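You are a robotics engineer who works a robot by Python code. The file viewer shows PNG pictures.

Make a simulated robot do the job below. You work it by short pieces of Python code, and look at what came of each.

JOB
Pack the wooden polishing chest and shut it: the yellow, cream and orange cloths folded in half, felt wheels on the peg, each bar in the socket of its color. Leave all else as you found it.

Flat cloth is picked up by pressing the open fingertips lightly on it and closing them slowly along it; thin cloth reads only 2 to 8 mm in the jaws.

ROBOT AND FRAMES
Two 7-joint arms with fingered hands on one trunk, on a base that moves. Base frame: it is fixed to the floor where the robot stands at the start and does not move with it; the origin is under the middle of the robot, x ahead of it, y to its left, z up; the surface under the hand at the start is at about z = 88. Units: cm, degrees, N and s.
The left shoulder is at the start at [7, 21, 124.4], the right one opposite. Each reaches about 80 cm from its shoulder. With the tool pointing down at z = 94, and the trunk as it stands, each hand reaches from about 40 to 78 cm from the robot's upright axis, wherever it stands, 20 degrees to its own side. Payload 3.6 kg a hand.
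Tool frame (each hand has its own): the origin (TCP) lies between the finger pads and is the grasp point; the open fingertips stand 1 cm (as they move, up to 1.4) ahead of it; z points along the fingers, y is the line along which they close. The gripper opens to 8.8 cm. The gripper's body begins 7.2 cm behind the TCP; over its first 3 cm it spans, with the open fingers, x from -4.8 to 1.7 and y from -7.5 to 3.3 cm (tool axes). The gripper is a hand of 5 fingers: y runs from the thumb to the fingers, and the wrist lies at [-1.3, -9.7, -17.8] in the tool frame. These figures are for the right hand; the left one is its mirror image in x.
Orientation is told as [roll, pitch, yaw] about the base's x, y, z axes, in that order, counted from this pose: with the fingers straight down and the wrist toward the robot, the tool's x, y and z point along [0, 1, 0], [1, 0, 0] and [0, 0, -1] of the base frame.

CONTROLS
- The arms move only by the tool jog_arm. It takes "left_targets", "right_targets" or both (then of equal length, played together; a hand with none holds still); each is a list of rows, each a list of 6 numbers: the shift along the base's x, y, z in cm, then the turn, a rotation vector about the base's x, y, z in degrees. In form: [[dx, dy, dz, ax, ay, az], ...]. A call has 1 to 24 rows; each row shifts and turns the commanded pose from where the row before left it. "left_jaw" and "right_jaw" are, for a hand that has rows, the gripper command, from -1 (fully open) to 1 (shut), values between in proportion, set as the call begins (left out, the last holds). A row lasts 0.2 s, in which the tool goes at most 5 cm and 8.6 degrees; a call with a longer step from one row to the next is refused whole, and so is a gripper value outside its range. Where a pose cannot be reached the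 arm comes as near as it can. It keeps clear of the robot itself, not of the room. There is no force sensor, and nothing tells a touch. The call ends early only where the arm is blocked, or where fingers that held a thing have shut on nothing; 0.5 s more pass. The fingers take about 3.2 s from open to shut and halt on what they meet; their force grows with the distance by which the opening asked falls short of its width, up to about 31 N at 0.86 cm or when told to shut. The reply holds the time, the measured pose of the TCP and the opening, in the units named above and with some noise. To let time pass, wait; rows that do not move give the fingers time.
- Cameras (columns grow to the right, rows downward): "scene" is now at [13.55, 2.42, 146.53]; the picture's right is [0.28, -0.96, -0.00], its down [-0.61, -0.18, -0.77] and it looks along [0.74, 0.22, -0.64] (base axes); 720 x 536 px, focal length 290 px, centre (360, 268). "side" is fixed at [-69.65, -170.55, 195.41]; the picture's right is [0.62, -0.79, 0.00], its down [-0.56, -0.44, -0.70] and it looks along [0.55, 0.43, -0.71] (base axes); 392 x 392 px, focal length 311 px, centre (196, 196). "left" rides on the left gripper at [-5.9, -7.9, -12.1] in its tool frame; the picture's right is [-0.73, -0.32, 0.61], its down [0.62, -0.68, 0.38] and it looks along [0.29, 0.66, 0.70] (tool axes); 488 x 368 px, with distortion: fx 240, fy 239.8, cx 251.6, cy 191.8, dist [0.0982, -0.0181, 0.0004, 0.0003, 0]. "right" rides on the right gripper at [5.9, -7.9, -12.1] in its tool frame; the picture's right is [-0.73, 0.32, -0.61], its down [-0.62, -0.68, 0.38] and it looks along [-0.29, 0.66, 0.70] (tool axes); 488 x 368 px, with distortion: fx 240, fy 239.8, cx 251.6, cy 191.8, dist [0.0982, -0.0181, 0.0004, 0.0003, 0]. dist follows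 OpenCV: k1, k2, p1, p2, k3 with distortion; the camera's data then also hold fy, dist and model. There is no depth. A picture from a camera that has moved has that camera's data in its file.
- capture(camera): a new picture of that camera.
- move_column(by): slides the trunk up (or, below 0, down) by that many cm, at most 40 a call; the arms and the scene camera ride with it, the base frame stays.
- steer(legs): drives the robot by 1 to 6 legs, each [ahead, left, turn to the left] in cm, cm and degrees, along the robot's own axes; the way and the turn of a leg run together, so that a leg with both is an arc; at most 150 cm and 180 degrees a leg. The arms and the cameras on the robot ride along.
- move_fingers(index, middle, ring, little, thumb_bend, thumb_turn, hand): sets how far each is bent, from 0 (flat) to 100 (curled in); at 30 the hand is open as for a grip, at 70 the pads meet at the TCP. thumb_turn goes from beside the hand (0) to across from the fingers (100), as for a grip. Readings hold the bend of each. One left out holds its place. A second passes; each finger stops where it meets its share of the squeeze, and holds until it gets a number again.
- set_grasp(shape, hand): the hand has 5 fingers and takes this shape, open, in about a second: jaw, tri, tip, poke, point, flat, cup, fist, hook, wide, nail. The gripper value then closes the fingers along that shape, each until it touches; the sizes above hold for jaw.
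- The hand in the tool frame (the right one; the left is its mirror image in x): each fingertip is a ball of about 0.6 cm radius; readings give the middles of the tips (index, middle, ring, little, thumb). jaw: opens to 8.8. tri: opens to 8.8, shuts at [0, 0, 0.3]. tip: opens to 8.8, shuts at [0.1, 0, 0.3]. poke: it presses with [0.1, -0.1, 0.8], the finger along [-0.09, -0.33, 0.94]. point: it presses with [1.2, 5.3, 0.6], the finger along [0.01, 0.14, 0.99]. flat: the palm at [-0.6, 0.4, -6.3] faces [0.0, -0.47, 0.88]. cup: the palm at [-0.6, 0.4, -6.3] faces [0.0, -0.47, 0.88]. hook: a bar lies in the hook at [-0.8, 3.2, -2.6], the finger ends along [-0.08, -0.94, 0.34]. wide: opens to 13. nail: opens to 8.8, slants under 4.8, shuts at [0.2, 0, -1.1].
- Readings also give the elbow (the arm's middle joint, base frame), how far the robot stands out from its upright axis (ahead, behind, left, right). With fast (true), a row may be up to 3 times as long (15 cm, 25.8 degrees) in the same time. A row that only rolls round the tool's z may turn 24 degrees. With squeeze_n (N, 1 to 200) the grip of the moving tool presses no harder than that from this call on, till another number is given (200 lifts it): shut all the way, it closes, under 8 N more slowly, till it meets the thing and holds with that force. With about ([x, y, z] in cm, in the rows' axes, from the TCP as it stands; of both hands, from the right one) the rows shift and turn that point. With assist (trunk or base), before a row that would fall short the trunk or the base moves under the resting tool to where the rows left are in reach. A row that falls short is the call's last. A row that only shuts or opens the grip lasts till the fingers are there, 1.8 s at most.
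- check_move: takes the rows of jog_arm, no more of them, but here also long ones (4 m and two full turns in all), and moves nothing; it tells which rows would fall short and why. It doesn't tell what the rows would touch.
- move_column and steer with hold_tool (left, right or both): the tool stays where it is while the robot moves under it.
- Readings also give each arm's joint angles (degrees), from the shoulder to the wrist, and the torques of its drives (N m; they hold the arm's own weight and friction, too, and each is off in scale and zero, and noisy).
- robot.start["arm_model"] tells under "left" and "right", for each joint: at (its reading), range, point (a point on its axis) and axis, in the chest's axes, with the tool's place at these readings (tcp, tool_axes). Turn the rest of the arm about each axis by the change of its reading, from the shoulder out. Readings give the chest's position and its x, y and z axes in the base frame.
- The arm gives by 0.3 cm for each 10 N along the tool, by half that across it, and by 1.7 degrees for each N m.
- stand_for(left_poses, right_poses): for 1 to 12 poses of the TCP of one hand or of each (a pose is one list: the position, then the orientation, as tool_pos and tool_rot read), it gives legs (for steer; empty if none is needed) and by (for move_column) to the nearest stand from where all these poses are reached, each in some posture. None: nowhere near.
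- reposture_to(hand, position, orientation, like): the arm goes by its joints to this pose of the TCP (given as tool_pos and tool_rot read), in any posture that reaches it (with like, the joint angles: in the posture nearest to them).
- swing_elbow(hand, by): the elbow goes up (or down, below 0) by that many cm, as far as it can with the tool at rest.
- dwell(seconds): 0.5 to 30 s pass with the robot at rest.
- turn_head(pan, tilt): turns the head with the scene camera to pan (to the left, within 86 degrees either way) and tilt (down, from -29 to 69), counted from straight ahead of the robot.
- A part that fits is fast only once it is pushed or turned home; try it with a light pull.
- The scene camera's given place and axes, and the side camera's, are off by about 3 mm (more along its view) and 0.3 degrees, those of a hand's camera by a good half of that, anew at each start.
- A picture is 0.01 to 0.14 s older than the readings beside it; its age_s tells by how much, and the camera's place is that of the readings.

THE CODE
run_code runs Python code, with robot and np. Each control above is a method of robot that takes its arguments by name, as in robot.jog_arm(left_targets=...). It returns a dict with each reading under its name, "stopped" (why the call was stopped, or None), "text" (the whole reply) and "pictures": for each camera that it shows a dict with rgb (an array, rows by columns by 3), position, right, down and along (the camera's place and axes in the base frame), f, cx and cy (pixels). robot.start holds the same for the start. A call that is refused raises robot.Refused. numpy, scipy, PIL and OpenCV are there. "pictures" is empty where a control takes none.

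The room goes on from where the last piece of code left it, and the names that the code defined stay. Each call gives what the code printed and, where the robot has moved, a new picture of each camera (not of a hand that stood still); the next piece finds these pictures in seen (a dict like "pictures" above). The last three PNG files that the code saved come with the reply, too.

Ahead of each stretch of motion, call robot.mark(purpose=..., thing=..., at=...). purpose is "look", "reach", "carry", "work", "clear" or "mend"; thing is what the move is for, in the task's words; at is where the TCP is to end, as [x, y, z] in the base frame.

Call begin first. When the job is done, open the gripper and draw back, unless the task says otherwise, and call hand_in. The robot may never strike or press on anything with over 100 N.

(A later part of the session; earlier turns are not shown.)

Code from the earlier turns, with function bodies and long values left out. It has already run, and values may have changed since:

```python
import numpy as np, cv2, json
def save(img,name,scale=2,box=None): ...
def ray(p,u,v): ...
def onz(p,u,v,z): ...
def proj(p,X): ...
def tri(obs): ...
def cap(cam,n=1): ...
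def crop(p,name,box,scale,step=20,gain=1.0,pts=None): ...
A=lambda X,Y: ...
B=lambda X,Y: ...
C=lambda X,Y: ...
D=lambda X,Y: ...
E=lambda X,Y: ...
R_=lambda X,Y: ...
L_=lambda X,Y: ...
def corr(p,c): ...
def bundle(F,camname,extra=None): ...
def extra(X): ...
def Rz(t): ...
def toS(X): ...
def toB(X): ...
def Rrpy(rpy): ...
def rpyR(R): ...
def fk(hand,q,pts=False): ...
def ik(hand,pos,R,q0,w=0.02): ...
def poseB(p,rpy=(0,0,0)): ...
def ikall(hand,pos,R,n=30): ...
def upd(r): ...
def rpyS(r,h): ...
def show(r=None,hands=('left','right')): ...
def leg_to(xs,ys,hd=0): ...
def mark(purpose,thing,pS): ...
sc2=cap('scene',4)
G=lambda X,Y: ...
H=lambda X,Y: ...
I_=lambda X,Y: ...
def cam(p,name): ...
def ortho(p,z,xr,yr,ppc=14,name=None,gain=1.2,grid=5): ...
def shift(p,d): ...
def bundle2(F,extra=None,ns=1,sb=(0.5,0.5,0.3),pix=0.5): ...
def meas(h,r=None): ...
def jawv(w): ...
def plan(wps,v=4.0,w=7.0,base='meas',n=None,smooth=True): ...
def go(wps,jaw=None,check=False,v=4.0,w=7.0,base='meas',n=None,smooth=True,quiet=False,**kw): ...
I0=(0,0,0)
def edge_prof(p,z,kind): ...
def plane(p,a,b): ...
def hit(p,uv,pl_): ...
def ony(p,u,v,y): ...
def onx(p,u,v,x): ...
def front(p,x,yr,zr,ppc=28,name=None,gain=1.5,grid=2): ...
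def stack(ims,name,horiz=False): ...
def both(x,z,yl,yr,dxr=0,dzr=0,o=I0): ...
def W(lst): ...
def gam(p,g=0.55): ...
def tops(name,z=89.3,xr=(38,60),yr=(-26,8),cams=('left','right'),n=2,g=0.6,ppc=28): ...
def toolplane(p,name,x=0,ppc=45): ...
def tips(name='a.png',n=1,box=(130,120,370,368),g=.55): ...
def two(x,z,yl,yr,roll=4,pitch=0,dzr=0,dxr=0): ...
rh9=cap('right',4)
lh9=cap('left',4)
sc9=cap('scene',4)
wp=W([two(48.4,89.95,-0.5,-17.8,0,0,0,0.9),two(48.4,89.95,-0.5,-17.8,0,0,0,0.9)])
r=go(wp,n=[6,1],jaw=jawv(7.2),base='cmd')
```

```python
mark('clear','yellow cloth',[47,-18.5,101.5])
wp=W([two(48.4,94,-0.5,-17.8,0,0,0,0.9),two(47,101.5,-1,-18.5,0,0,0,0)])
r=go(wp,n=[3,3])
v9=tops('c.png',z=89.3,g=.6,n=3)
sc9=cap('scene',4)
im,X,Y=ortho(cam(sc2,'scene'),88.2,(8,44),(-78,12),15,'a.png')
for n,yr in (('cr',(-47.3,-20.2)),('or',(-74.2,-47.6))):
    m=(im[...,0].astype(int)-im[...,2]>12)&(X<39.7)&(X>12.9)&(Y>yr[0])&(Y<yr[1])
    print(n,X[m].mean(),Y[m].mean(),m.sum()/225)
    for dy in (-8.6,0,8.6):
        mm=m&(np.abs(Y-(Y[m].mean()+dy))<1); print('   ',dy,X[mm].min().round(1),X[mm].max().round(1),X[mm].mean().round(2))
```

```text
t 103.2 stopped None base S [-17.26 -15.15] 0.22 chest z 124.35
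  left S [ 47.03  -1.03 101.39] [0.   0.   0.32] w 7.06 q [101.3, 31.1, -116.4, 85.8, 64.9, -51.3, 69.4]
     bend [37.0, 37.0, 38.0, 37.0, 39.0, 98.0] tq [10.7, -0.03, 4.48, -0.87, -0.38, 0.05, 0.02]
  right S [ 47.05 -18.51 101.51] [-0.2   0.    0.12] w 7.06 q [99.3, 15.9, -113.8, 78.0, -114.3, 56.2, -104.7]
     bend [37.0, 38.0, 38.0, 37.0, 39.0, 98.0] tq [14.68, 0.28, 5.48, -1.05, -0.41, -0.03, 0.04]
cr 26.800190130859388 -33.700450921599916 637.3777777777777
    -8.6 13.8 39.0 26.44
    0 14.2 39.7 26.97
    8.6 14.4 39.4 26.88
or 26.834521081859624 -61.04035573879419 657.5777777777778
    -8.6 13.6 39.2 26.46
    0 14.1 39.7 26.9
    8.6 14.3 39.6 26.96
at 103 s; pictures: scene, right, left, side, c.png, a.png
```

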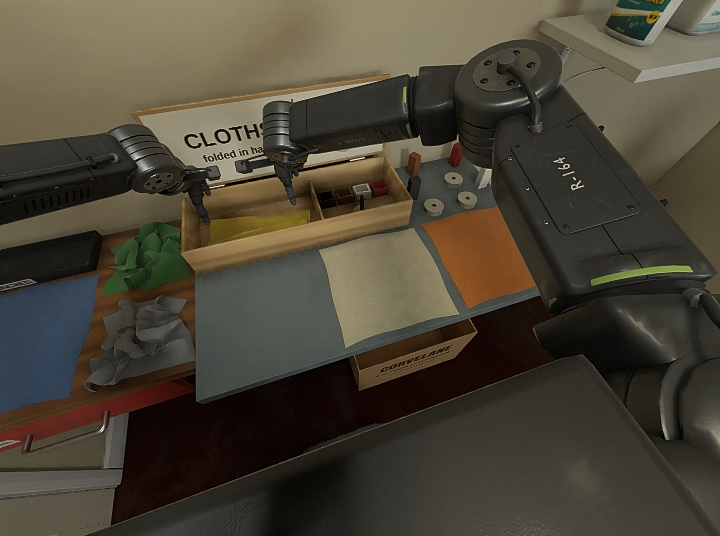

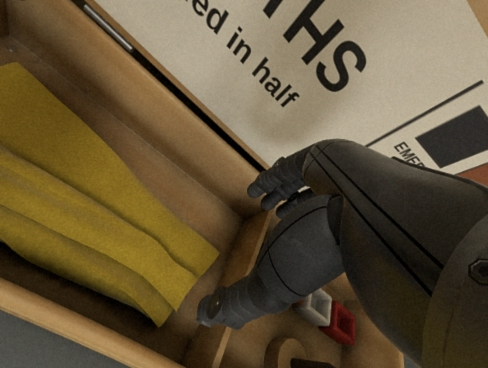

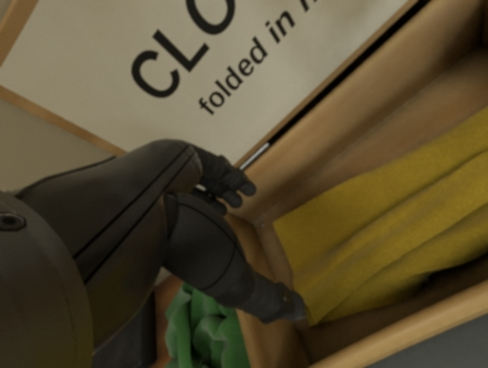

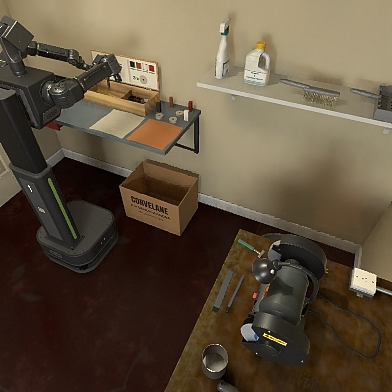

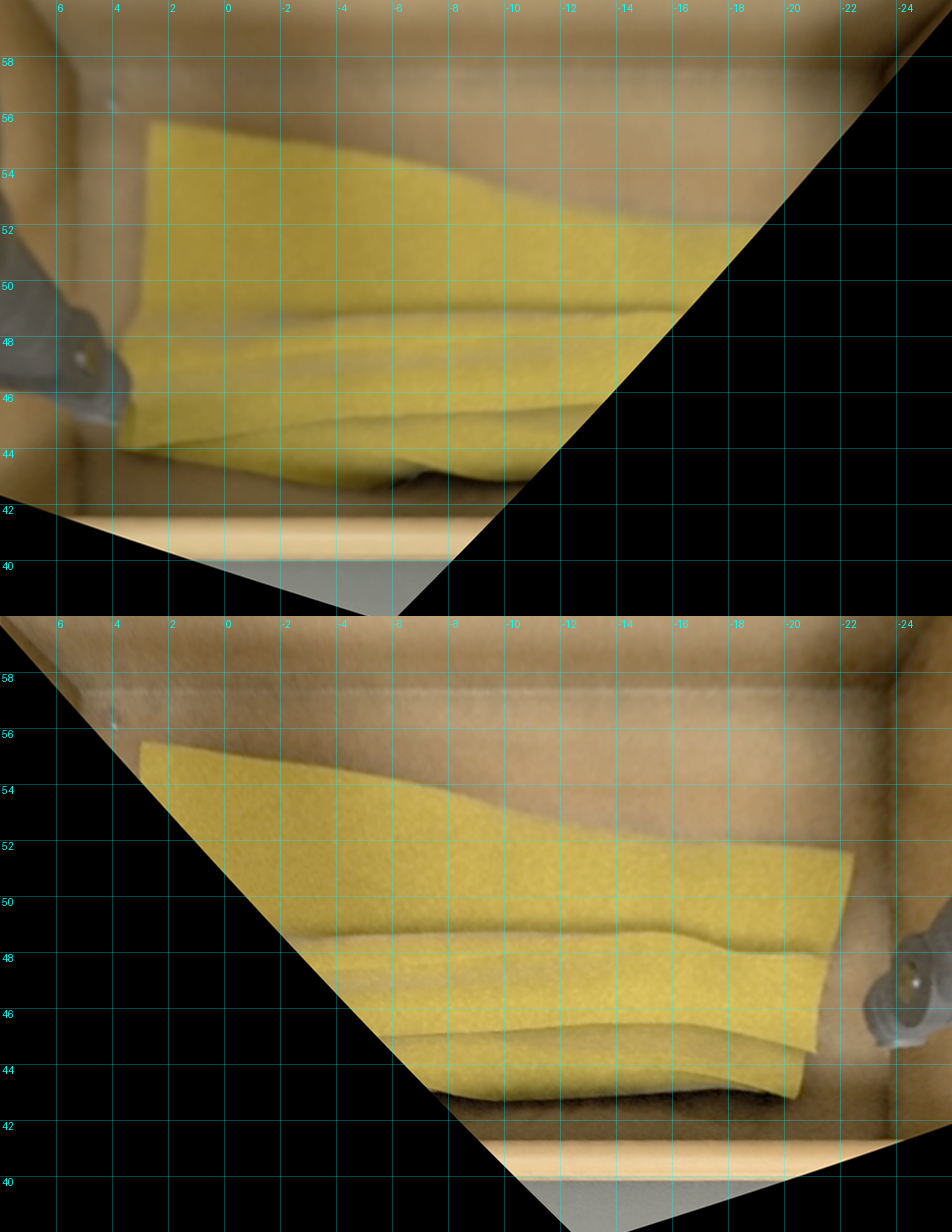

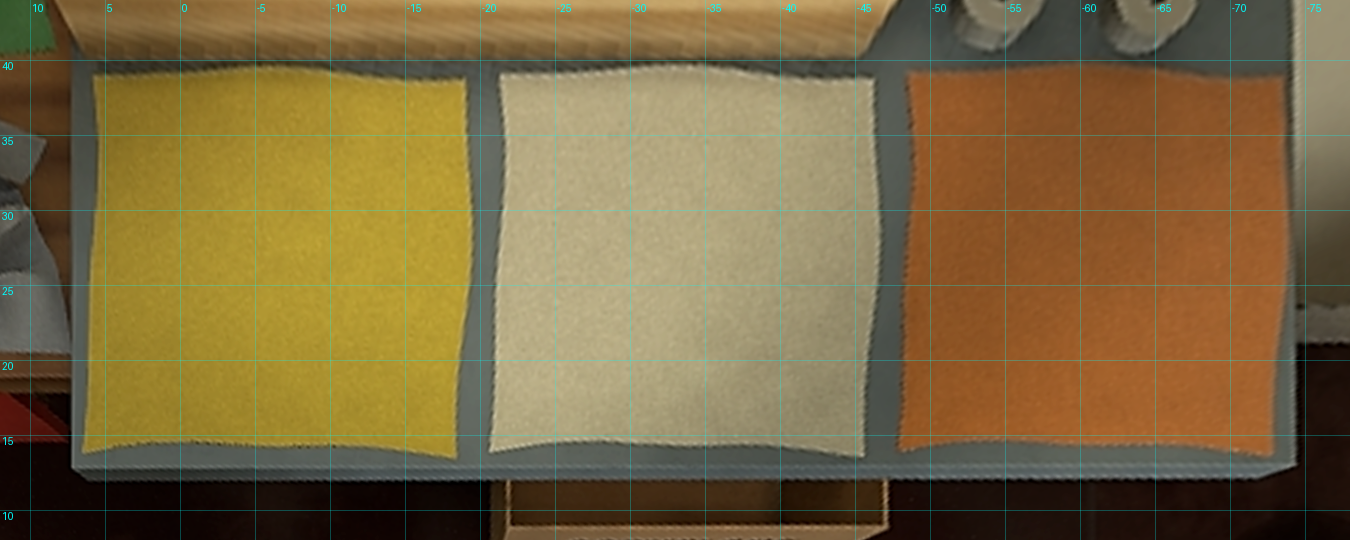

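```python
mark('work','yellow cloth',[49.7,-17.9,89.9])
r=go({'right':[([47.5,-17.9,92.8],I0),([47.5,-17.9,89.85],I0)]},n=[7,3],jaw=jawv(2.4))
print(r['right_fingertips'])
r=go({'right':[([49.7,-17.9,89.85],I0),([49.7,-17.9,89.85],I0)]},n=[7,1],jaw=jawv(6.6),base='cmd')
print(r['right_fingertips'])
mark('clear','yellow cloth',[47,-19,101.5])
r=go({'right':[([49.7,-17.9,93.5],I0),([47,-19,101.5],I0)]},n=[3,3])
v9=tops('c.png',z=89.3,g=.6,n=3)
```

```text
t 105.7 stopped None base S [-17.26 -15.15] 0.22 chest z 124.37
  right S [ 47.44 -17.86  90.03] [0.2  0.   0.12] w 2.34 q [86.2, 10.3, -117.6, 66.6, -123.7, 47.4, -99.8]
     bend [59.0, 59.0, 59.0, 59.0, 60.0, 100.0] tq [11.92, -0.24, 3.84, -0.8, -0.03, -0.07, -0.04]
[[0.43, 1.84, 0.32], [-0.95, 1.85, 0.42], [-2.36, 1.9, 0.04], [-3.56, 2.09, -1.06], [0.0, -1.9, 0.27]]
t 107.5 stopped None base S [-17.26 -15.15] 0.22 chest z 124.36
  right S [ 49.66 -17.92  89.93] [0.2  0.1  0.12] w 6.75 q [84.6, 7.5, -116.6, 57.8, -119.3, 45.0, -106.9]
     bend [40.0, 40.0, 40.0, 40.0, 39.0, 99.0] tq [13.46, -0.02, 4.12, -1.32, -0.24, -0.13, -0.06]
[[0.52, 3.98, 0.31], [-0.87, 3.88, 0.29], [-2.25, 3.91, 0.05], [-3.62, 4.06, -1.21], [0.01, -3.97, 0.38]]
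t 109.2 stopped None base S [-17.26 -15.15] 0.22 chest z 124.35
  right S [ 47.   -19.04 101.49] [-0.1  -0.2  -0.38] w 6.71 q [98.9, 16.8, -113.2, 78.6, -115.2, 56.6, -104.4]
     bend [40.0, 40.0, 40.0, 40.0, 39.0, 99.0] tq [14.38, 0.16, 5.48, -1.48, -0.3, -0.05, -0.05]
at 109 s; pictures: scene, right, side, c.png
```

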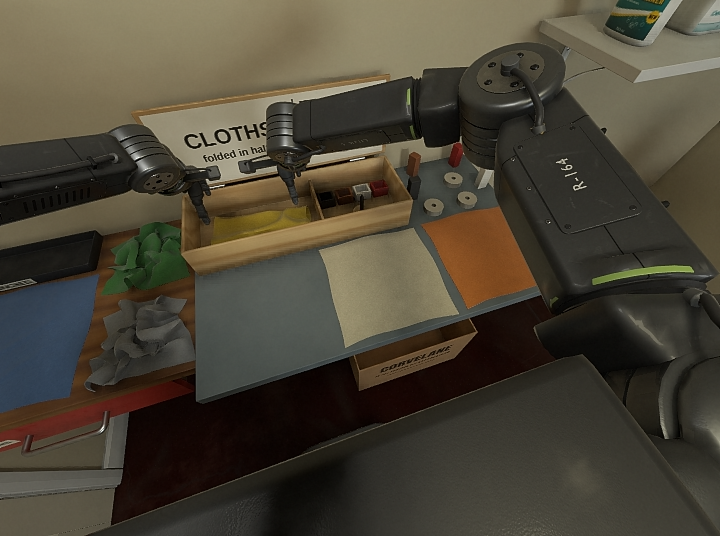

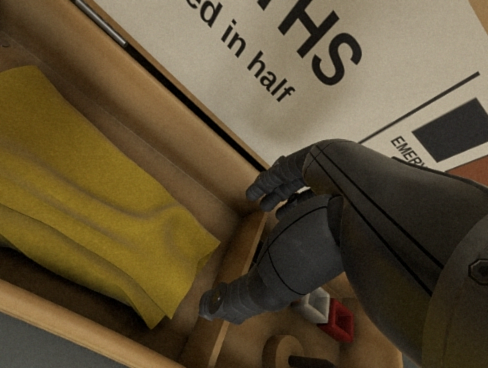

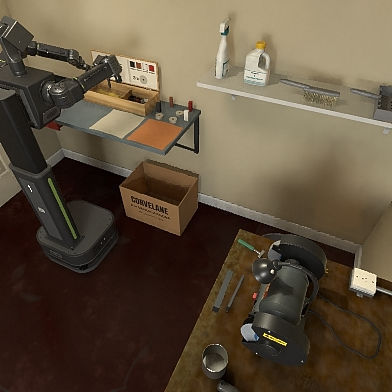

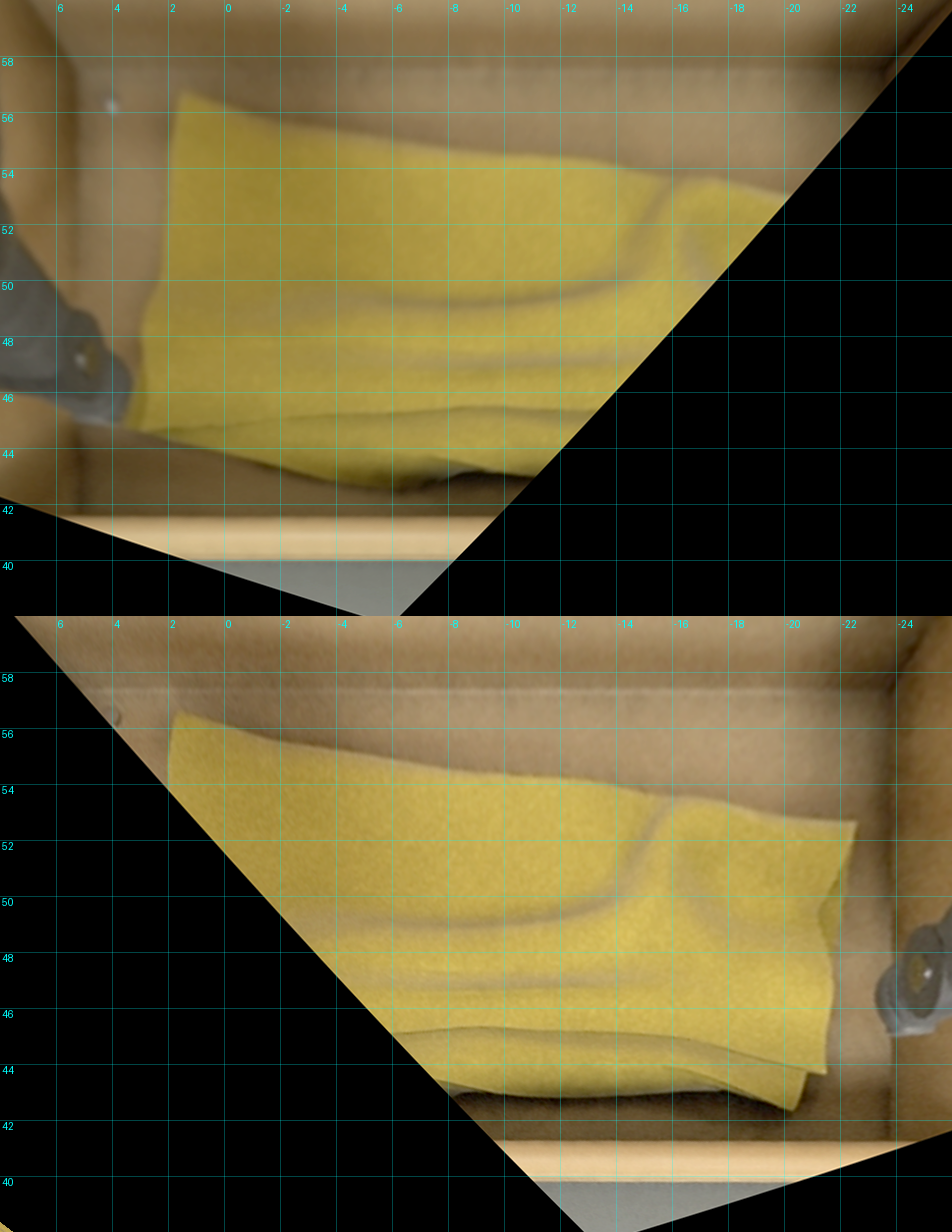

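```python
mark('reach','cream cloth',[26.35,-42.3,89.0])
wp={'left':[([35,-15,101],I0),([26.75,-25.1,92.5],I0),([26.75,-25.1,89.8],I0),([26.75,-25.1,89.0],I0)],
    'right':[([34.7,-32.6,101],I0),([26.35,-42.3,92.5],I0),([26.35,-42.3,89.8],I0),([26.35,-42.3,89.0],I0)]}
rr=go(wp,n=[5,5,2,2],check=True)
if 'every row' in rr['text']:
    r=go(wp,n=[5,5,2,2],jaw=jawv(5.0))
    print(r['left_fingertips'],r['right_fingertips'])
```

```text
rows 14 every row is in reach
left fingertips at the last pose, as now bent (base frame): [[35.9, -17.9, 88.7], [35.6, -16.5, 88.7], [35.3, -15.2, 89.0], [35.1, -13.9, 90.3], [27.6, -19.3, 88.8]]
right fingertips at the last pose, as now bent (base frame): [[38.9, -33.8, 88.6], [39.3, -35.2, 88.6], [39.6, -36.5, 88.9], [40.0, -37.8, 90.1], [31.4, -36.1, 88.6]]
t 112.5 stopped None base S [-17.26 -15.15] 0.22 chest z 124.35
  left S [ 26.69 -25.17  89.1 ] [0.   0.   0.02] w 4.95 q [82.6, -1.4, -115.3, 97.4, 41.7, -78.5, 114.4]
     bend [47.0, 47.0, 47.0, 47.0, 48.0, 99.0] tq [7.55, -1.24, 3.81, 0.67, -0.24, -0.13, -0.09]
  right S [ 26.31 -42.37  89.04] [0.1  0.   0.22] w 5.03 q [83.3, 71.2, -120.0, 125.1, -157.4, 50.7, -95.1]
     bend [47.0, 48.0, 47.0, 47.0, 47.0, 100.0] tq [6.26, 1.14, 3.87, 0.86, -0.05, 0.0, -0.07]
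[[-0.45, 3.09, 0.29], [0.86, 3.12, 0.32], [2.3, 3.11, 0.01], [3.58, 3.38, -0.95], [-0.05, -3.2, 0.23]] [[0.46, 3.14, 0.26], [-0.81, 3.07, 0.28], [-2.32, 3.06, 0.01], [-3.66, 3.27, -1.03], [0.05, -3.17, 0.32]]
at 113 s; pictures: scene, right, left, side
```

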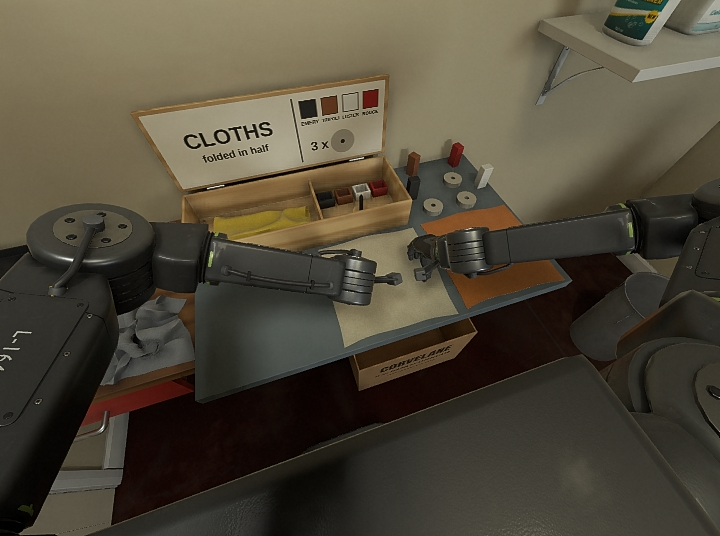

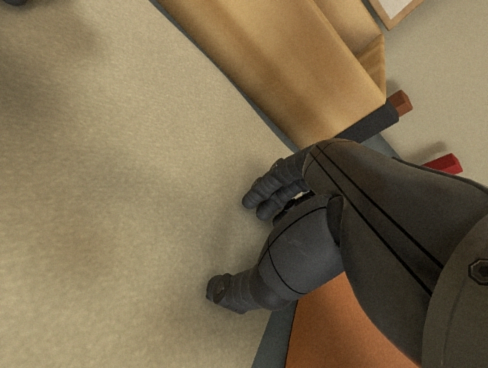

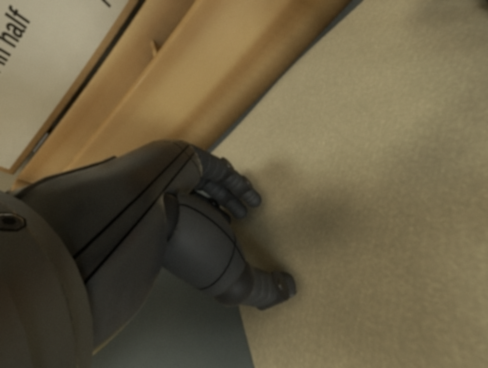

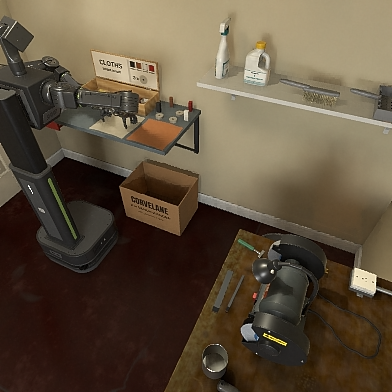

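```python
mark('work','cream cloth',[26.35,-42.3,88.9])
wp={'left':[([26.75,-25.1,88.92],I0)]*2,'right':[([26.35,-42.3,88.92],I0)]*2}
r=go(wp,n=[1,10],jaw=1.0,squeeze_n=6,base='cmd')
print(r['left_fingertips'],r['right_fingertips'])
a,b=tips('a.png',2,g=.8)
sc9=cap('scene',3)
_=ortho(cam(sc9,'scene'),88.2,(10,44),(-51,-17),28,'c.png',1.2)
```

```text
t 117.7 stopped None base S [-17.26 -15.15] 0.22 chest z 124.33
  left S [ 26.73 -25.24  89.12] [ 0.   -0.1   0.02] w 0.0 q [82.6, -1.5, -115.3, 97.3, 41.6, -78.6, 114.4]
     bend [66.0, 69.0, 71.0, 71.0, 32.0, 100.0] tq [7.03, -0.09, 3.05, 2.0, 0.39, -0.12, -0.12]
  right S [ 26.34 -42.34  88.98] [ 0.1  -0.2   0.22] w 1.64 q [83.2, 71.2, -120.0, 125.1, -157.9, 50.7, -94.9]
     bend [71.0, 56.0, 68.0, 69.0, 64.0, 100.0] tq [5.15, 1.38, 3.34, 1.05, 0.02, 0.08, 0.0]
[[-0.54, 0.8, 0.38], [0.94, 0.65, 0.23], [2.28, 0.04, 0.06], [3.56, 0.27, -0.99], [0.11, 0.22, 0.19]] [[0.38, 0.33, 0.15], [-0.91, 2.13, 0.24], [-2.32, 0.77, -0.02], [-3.48, 1.02, -0.97], [0.13, -0.9, 0.12]]
at 122 s; pictures: scene, right, left, side, a.png, c.png
```

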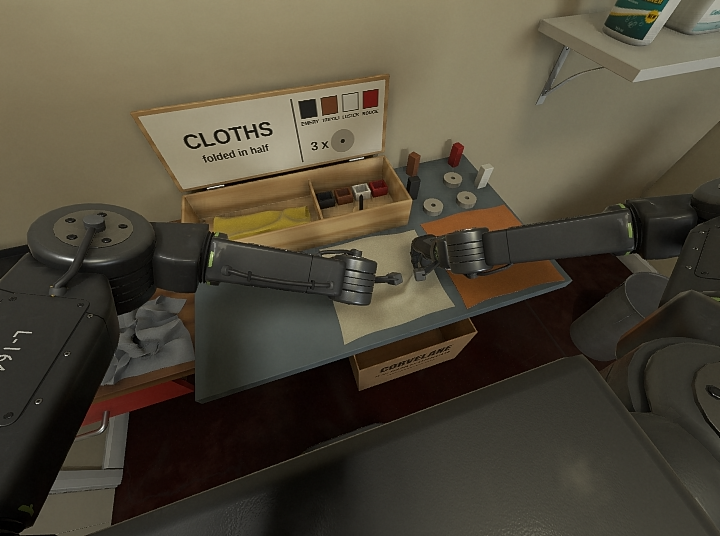

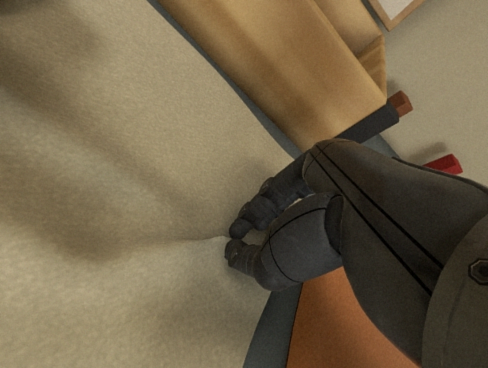

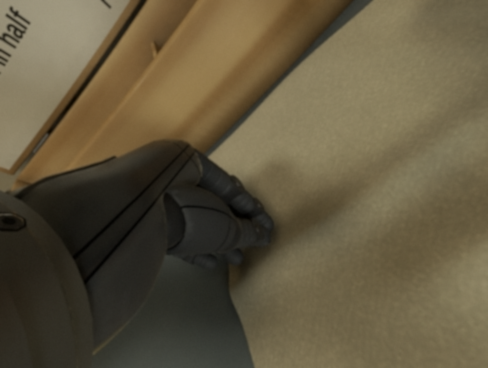

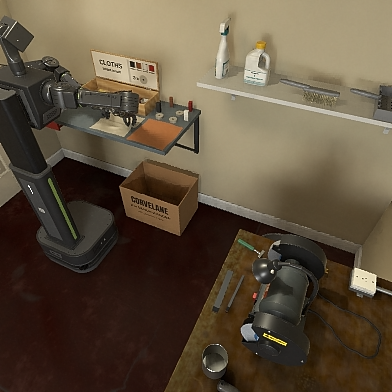

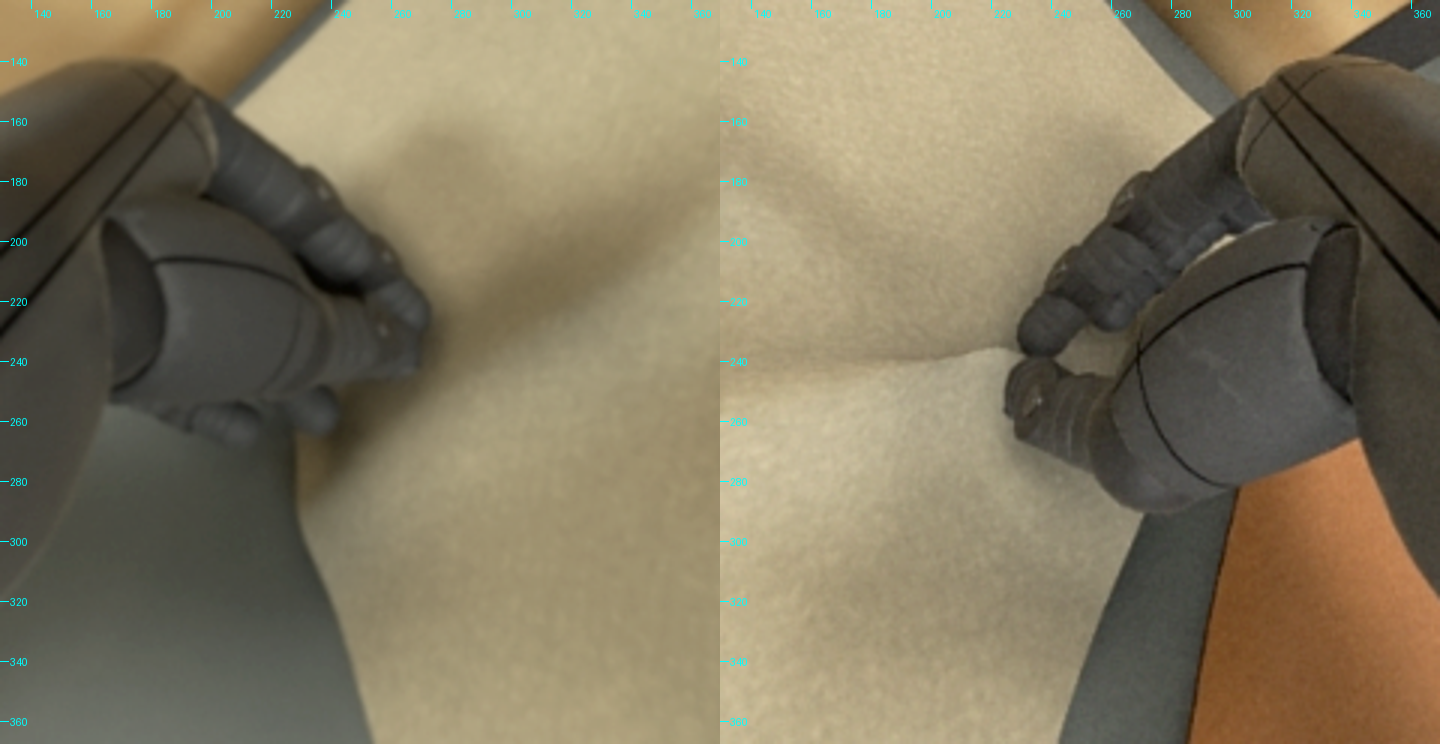

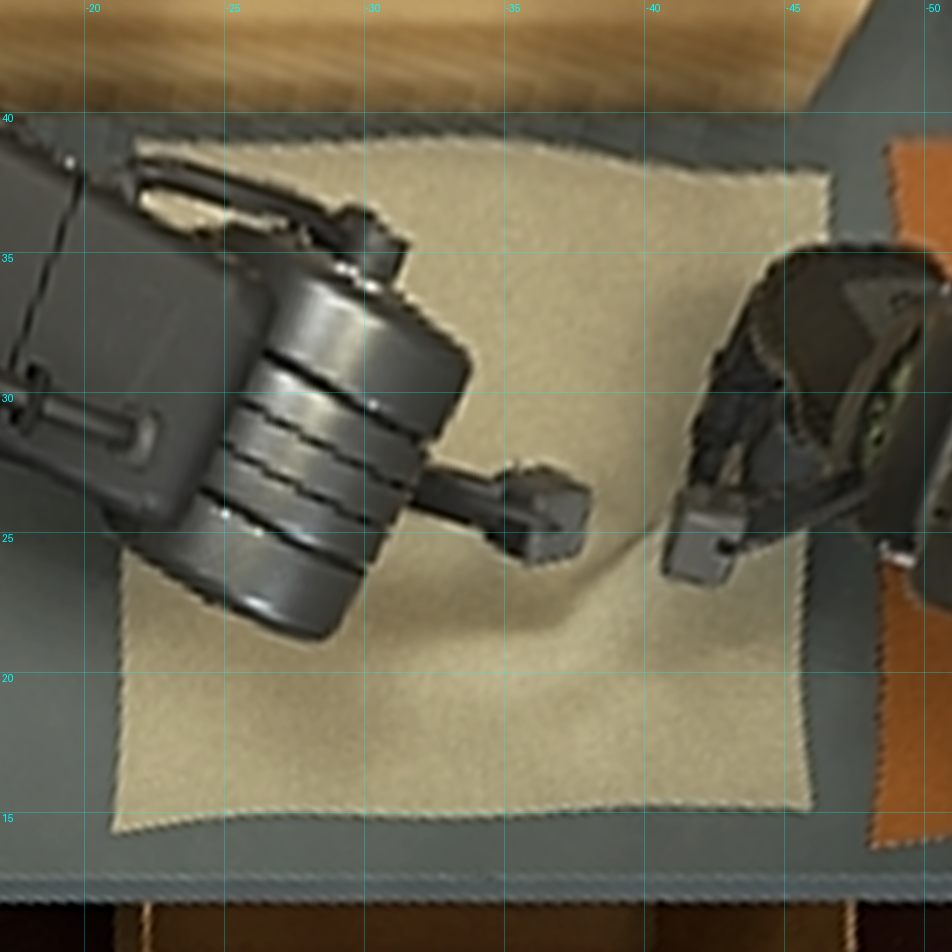

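```python
mark('mend','cream cloth',[26.35,-42.3,88.9])
OP=(0,-1.5,0)
wp={'left':[([26.75,-25.1,89.0],OP)]*2,'right':[([26.35,-42.3,88.95],OP)]*2}
r=go(wp,n=[2,9],jaw=jawv(5.8),squeeze_n=200,base='cmd')
print(r['left_fingertips'],r['right_fingertips'])
sc9=cap('scene',3)
_=ortho(cam(sc9,'scene'),88.2,(10,44),(-51,-17),28,'c.png',1.2)
```

```text
t 126.1 stopped None base S [-17.26 -15.15] 0.22 chest z 124.34
  left S [ 26.78 -25.19  89.13] [-0.   -1.2   0.12] w 6.16 q [82.5, -1.6, -115.6, 97.8, 40.4, -79.4, 115.4]
     bend [44.0, 44.0, 44.0, 44.0, 40.0, 99.0] tq [7.21, -1.07, 3.24, 1.68, -0.03, -0.09, -0.11]
  right S [ 26.41 -42.33  89.06] [ 0.3  -1.2   0.32] w 5.89 q [82.6, 71.6, -119.7, 125.5, -159.6, 50.4, -94.0]
     bend [44.0, 44.0, 44.0, 44.0, 42.0, 99.0] tq [4.05, 1.14, 2.33, 1.75, 0.32, 0.01, -0.05]
[[-0.55, 3.55, 0.3], [1.03, 3.5, 0.29], [2.22, 3.45, -0.08], [3.44, 3.51, -0.98], [0.04, -4.13, 0.16]] [[0.53, 3.49, 0.3], [-0.93, 3.54, 0.3], [-2.27, 3.5, -0.02], [-3.6, 3.75, -1.05], [0.02, -3.57, 0.24]]
at 126 s; pictures: scene, right, left, side, c.png
```

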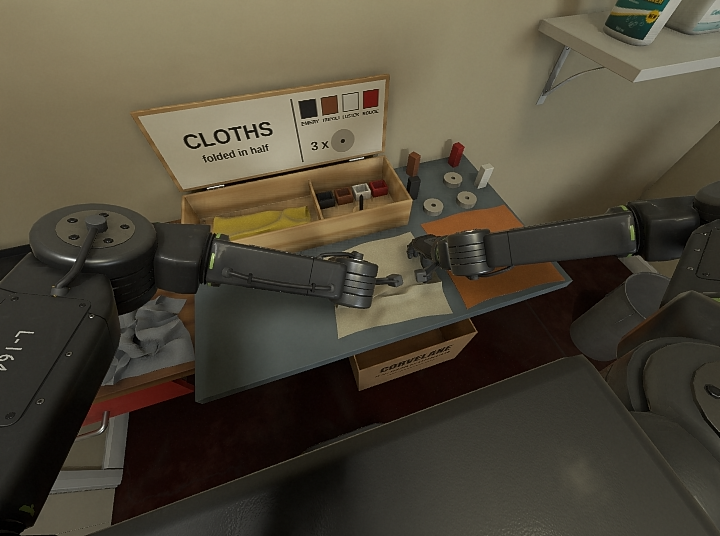

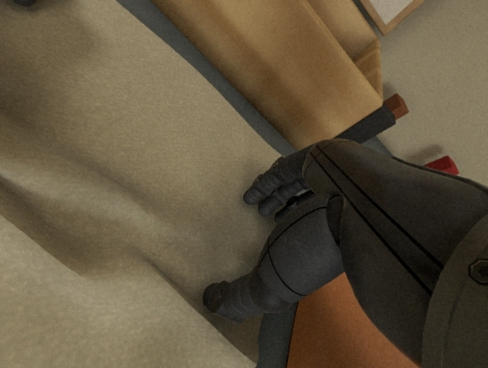

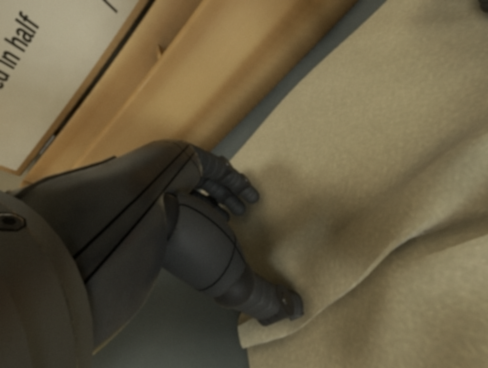

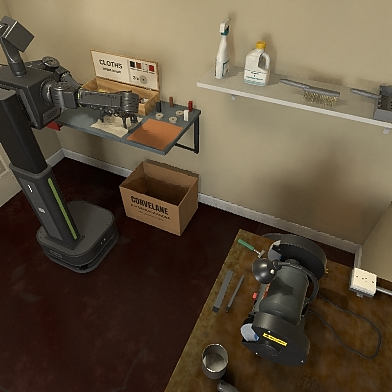

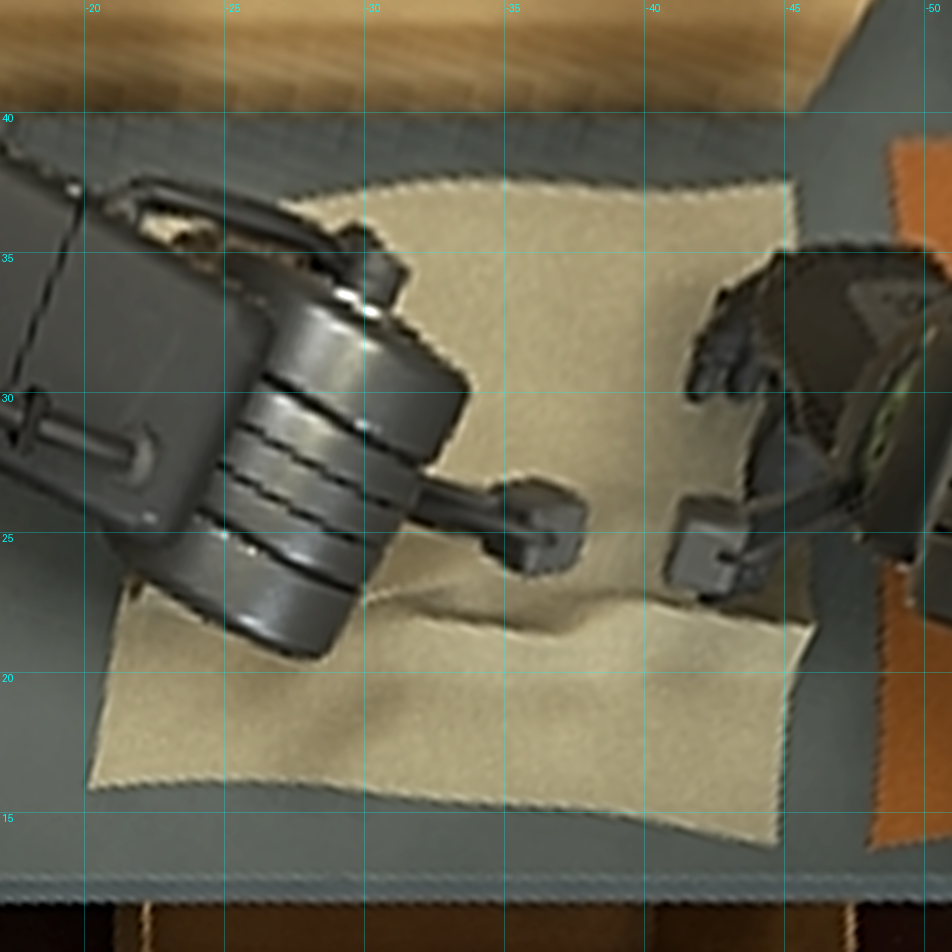

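```python
v9=tops('c.png',z=88.2,xr=(14,42),yr=(-50,-17),g=.8,n=3,ppc=26)
crop(gam(v9['left'],.8),'a.png',(200,100,488,368),4,20,1.3)
crop(gam(v9['right'],.8),'b.png',(0,100,290,368),4,20,1.3)
```

```text
at 126 s; pictures: c.png, a.png, b.png
```

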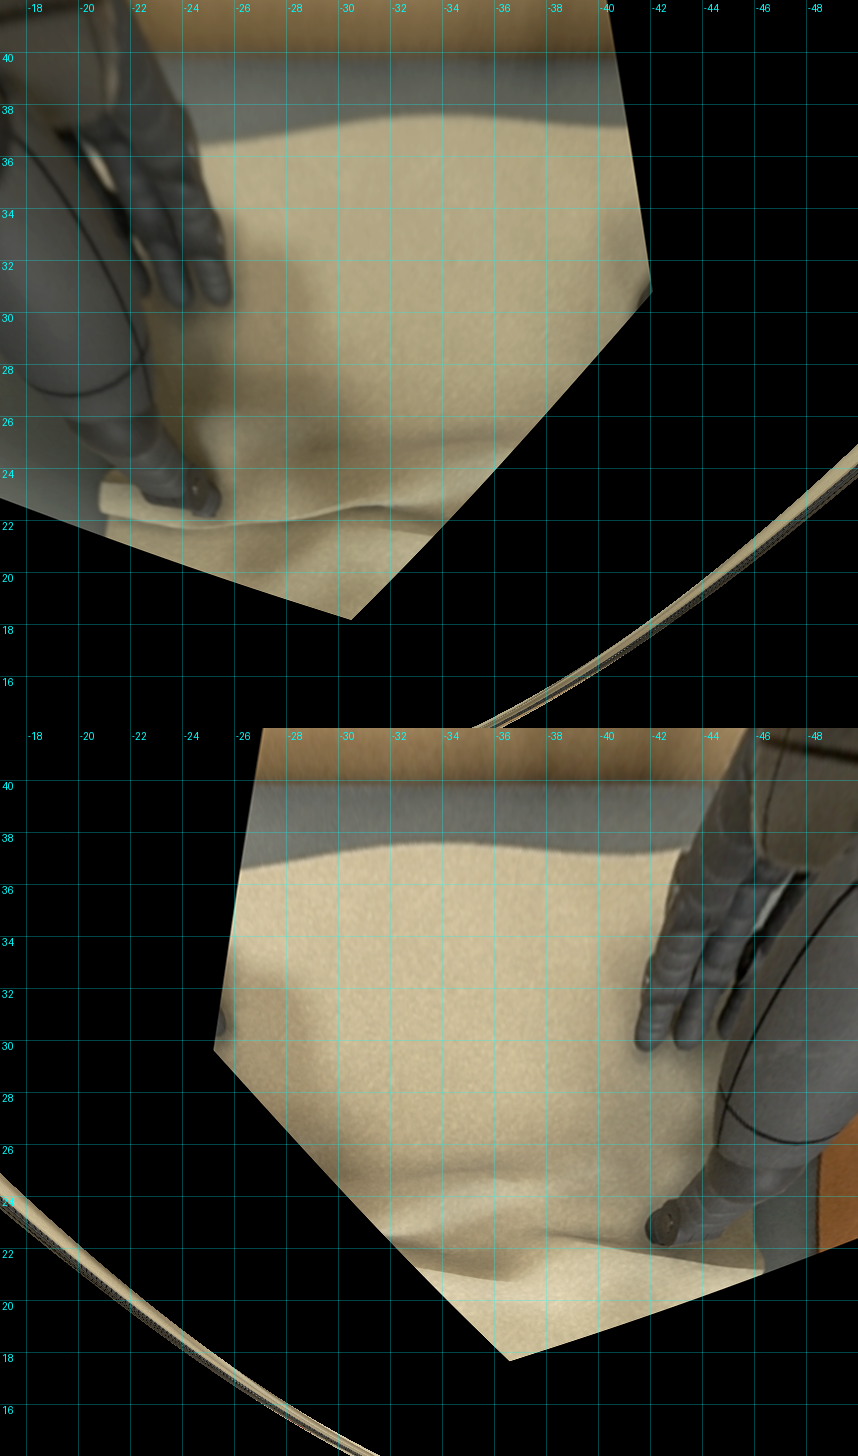

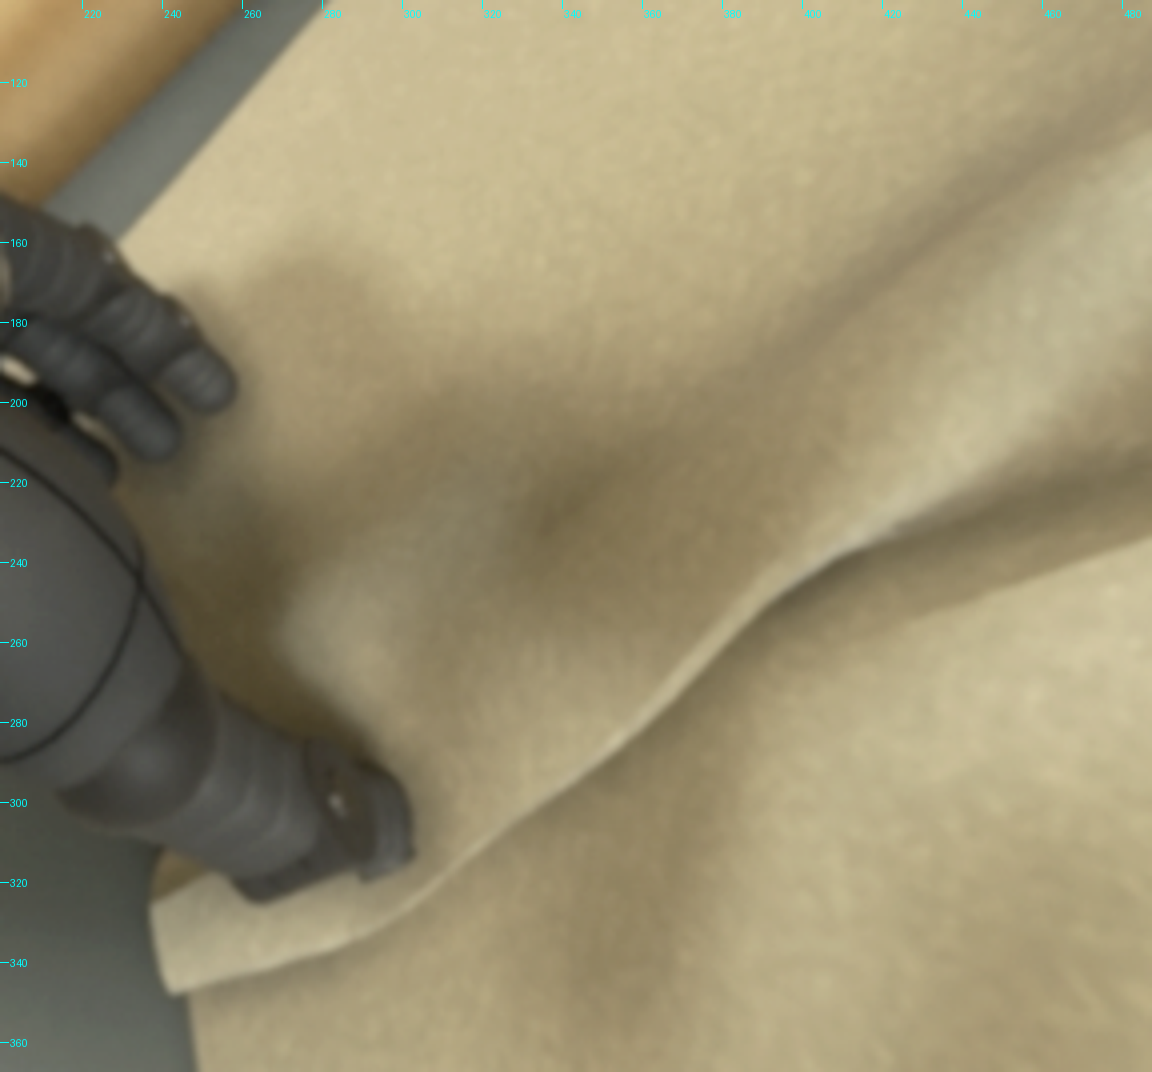

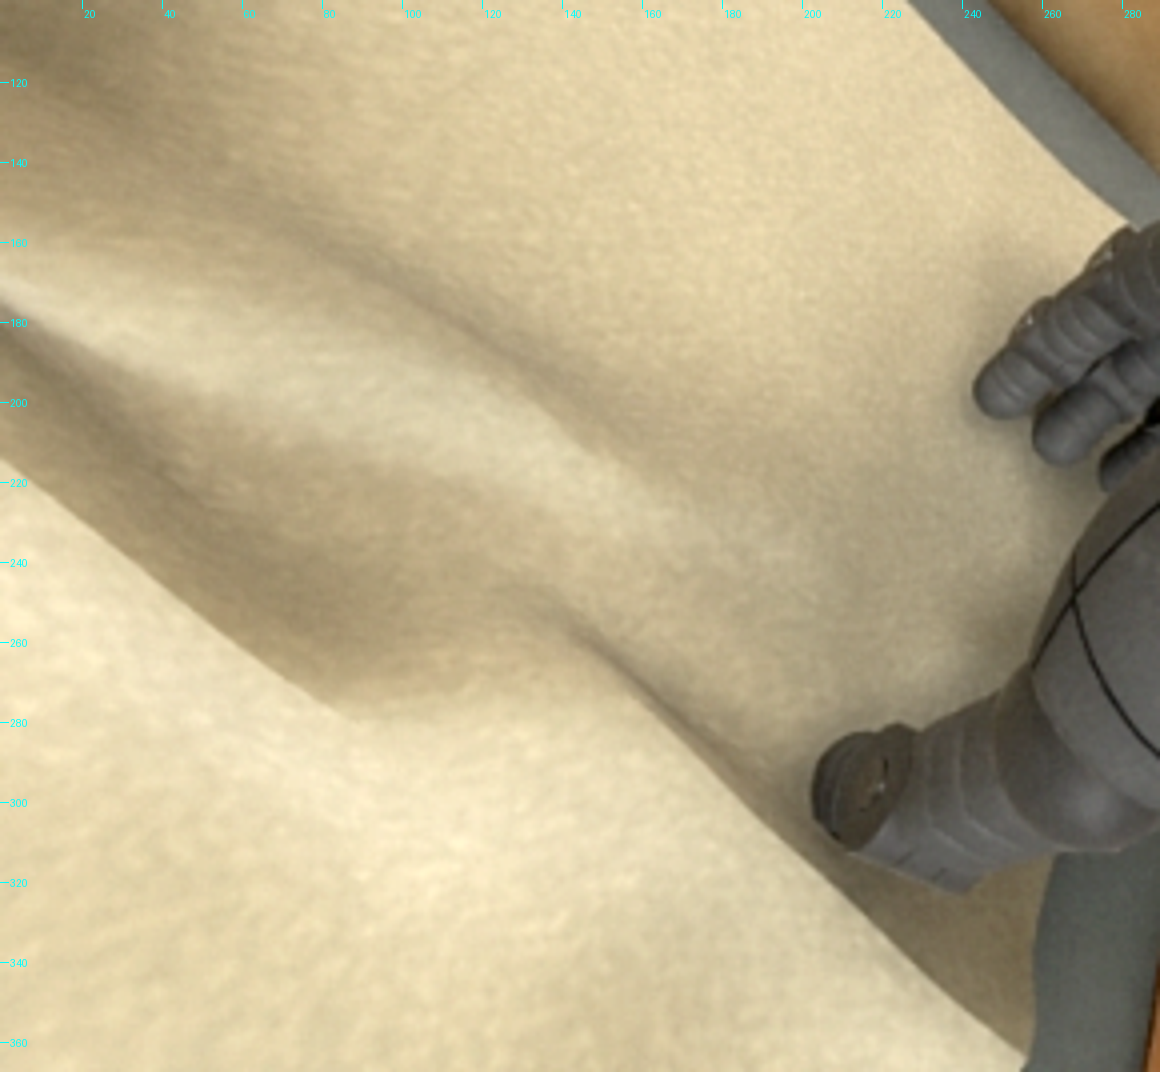

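```python
wp={'left':[([26.5,-25.1,92.3],I0),([22.1,-25.0,92.3],I0),([22.1,-25.0,88.9],I0)],'right':[([26.2,-42.3,92.3],I0),([22.1,-42.2,92.3],I0),([22.1,-42.2,88.9],I0)]}
rr=go(wp,n=[2,3,3],check=True)
```

```text
rows 8 every row is in reach
left fingertips at the last pose, as now bent (base frame): [[30.7, -18.9, 88.5], [30.3, -17.5, 88.5], [30.0, -16.2, 88.8], [29.9, -15.0, 89.8], [23.1, -20.1, 88.5]]
right fingertips at the last pose, as now bent (base frame): [[34.3, -34.7, 88.4], [34.6, -36.1, 88.4], [35.0, -37.5, 88.7], [35.4, -38.7, 89.8], [27.5, -36.8, 88.5]]
at 126 s; pictures: scene, side
```

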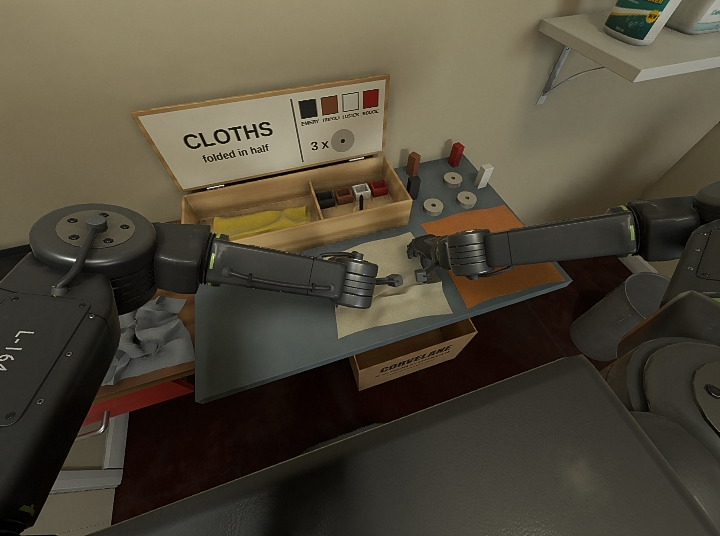

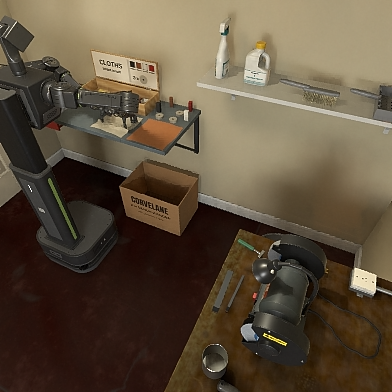

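```python
mark('mend','cream cloth',[22.1,-42.2,88.8])
OP=(0,-0.5,0)
wp={'left':[([26.3,-25.1,92.3],OP),([22.2,-25.0,92.0],OP),([22.2,-25.0,88.75],OP)],'right':[([26.0,-42.3,92.3],OP),([22.1,-42.2,92.0],OP),([22.1,-42.2,88.75],OP)]}
r=go(wp,n=[2,3,4],jaw={'left':jawv(3.6),'right':jawv(5.2)})
print(r['left_fingertips'],r['right_fingertips'])
wp={'left':[([22.0,-25.0,88.75],OP)],'right':[([22.1,-42.2,88.75],OP)]}
r=go(wp,n=[9],jaw={'left':jawv(8.6),'right':jawv(8.2)},base='cmd')
print(r['left_fingertips'],r['right_fingertips'])
sc9=cap('scene',3)
_=ortho(cam(sc9,'scene'),88.2,(10,44),(-51,-17),28,'a.png',1.2)
v9=tops('c.png',z=88.2,xr=(12,42),yr=(-50,-17),g=.8,n=2,ppc=24)
```

```text
t 127.2 stopped stopped in row 4 (right hand): the held thing left the tool; the commanded pose is now the measured one base S [-17.27 -15.14] 0.22 chest z 124.39
  left S [ 24.98 -25.    92.17] [ 0.2  -0.8  -0.08] w 3.59 q [88.4, -2.0, -115.6, 103.9, 45.6, -81.2, 118.5]
     bend [54.0, 53.0, 54.0, 53.0, 53.0, 100.0] tq [8.39, -0.52, 4.25, 0.64, -0.46, -0.28, -0.07]
  right S [ 24.72 -42.29  92.04] [-0.1  -0.9  -0.28] w 5.11 q [86.1, 75.7, -119.1, 131.9, -155.7, 54.9, -97.3]
     bend [47.0, 47.0, 46.0, 47.0, 48.0, 100.0] tq [6.73, 1.29, 5.29, 1.73, -0.33, 0.02, 0.0]
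[[-0.5, 2.29, 0.28], [1.07, 2.4, 0.34], [2.25, 2.4, -0.02], [3.6, 2.66, -0.98], [0.06, -2.44, 0.14]] [[0.46, 3.21, 0.39], [-0.95, 3.23, 0.35], [-2.28, 3.16, 0.0], [-3.59, 3.46, -0.99], [-0.06, -3.23, 0.29]]
t 130.9 stopped None base S [-17.26 -15.15] 0.22 chest z 124.37
  left S [ 24.87 -24.92  92.14] [ 0.2  -0.7  -0.08] w 8.5 q [88.4, -1.9, -115.6, 104.2, 45.5, -81.4, 118.7]
     bend [32.0, 31.0, 31.0, 34.0, 33.0, 97.0] tq [8.06, 0.5, 3.97, 1.04, -0.55, -0.16, -0.05]
  right S [ 24.79 -42.18  92.06] [-0.1  -0.9  -0.18] w 7.76 q [86.2, 75.5, -119.0, 132.0, -155.6, 55.0, -97.2]
     bend [33.0, 33.0, 33.0, 33.0, 35.0, 98.0] tq [6.1, 0.71, 5.06, 1.45, -0.34, 0.03, 0.03]
[[-0.49, 4.77, 0.12], [0.94, 4.87, 0.39], [2.29, 4.9, 0.06], [3.52, 4.49, -1.44], [0.02, -5.07, 0.09]] [[0.43, 4.74, 0.33], [-0.86, 4.71, 0.36], [-2.36, 4.63, -0.03], [-3.56, 4.6, -1.5], [0.01, -4.87, 0.15]]
at 131 s; pictures: scene, right, left, side, a.png, c.png
```

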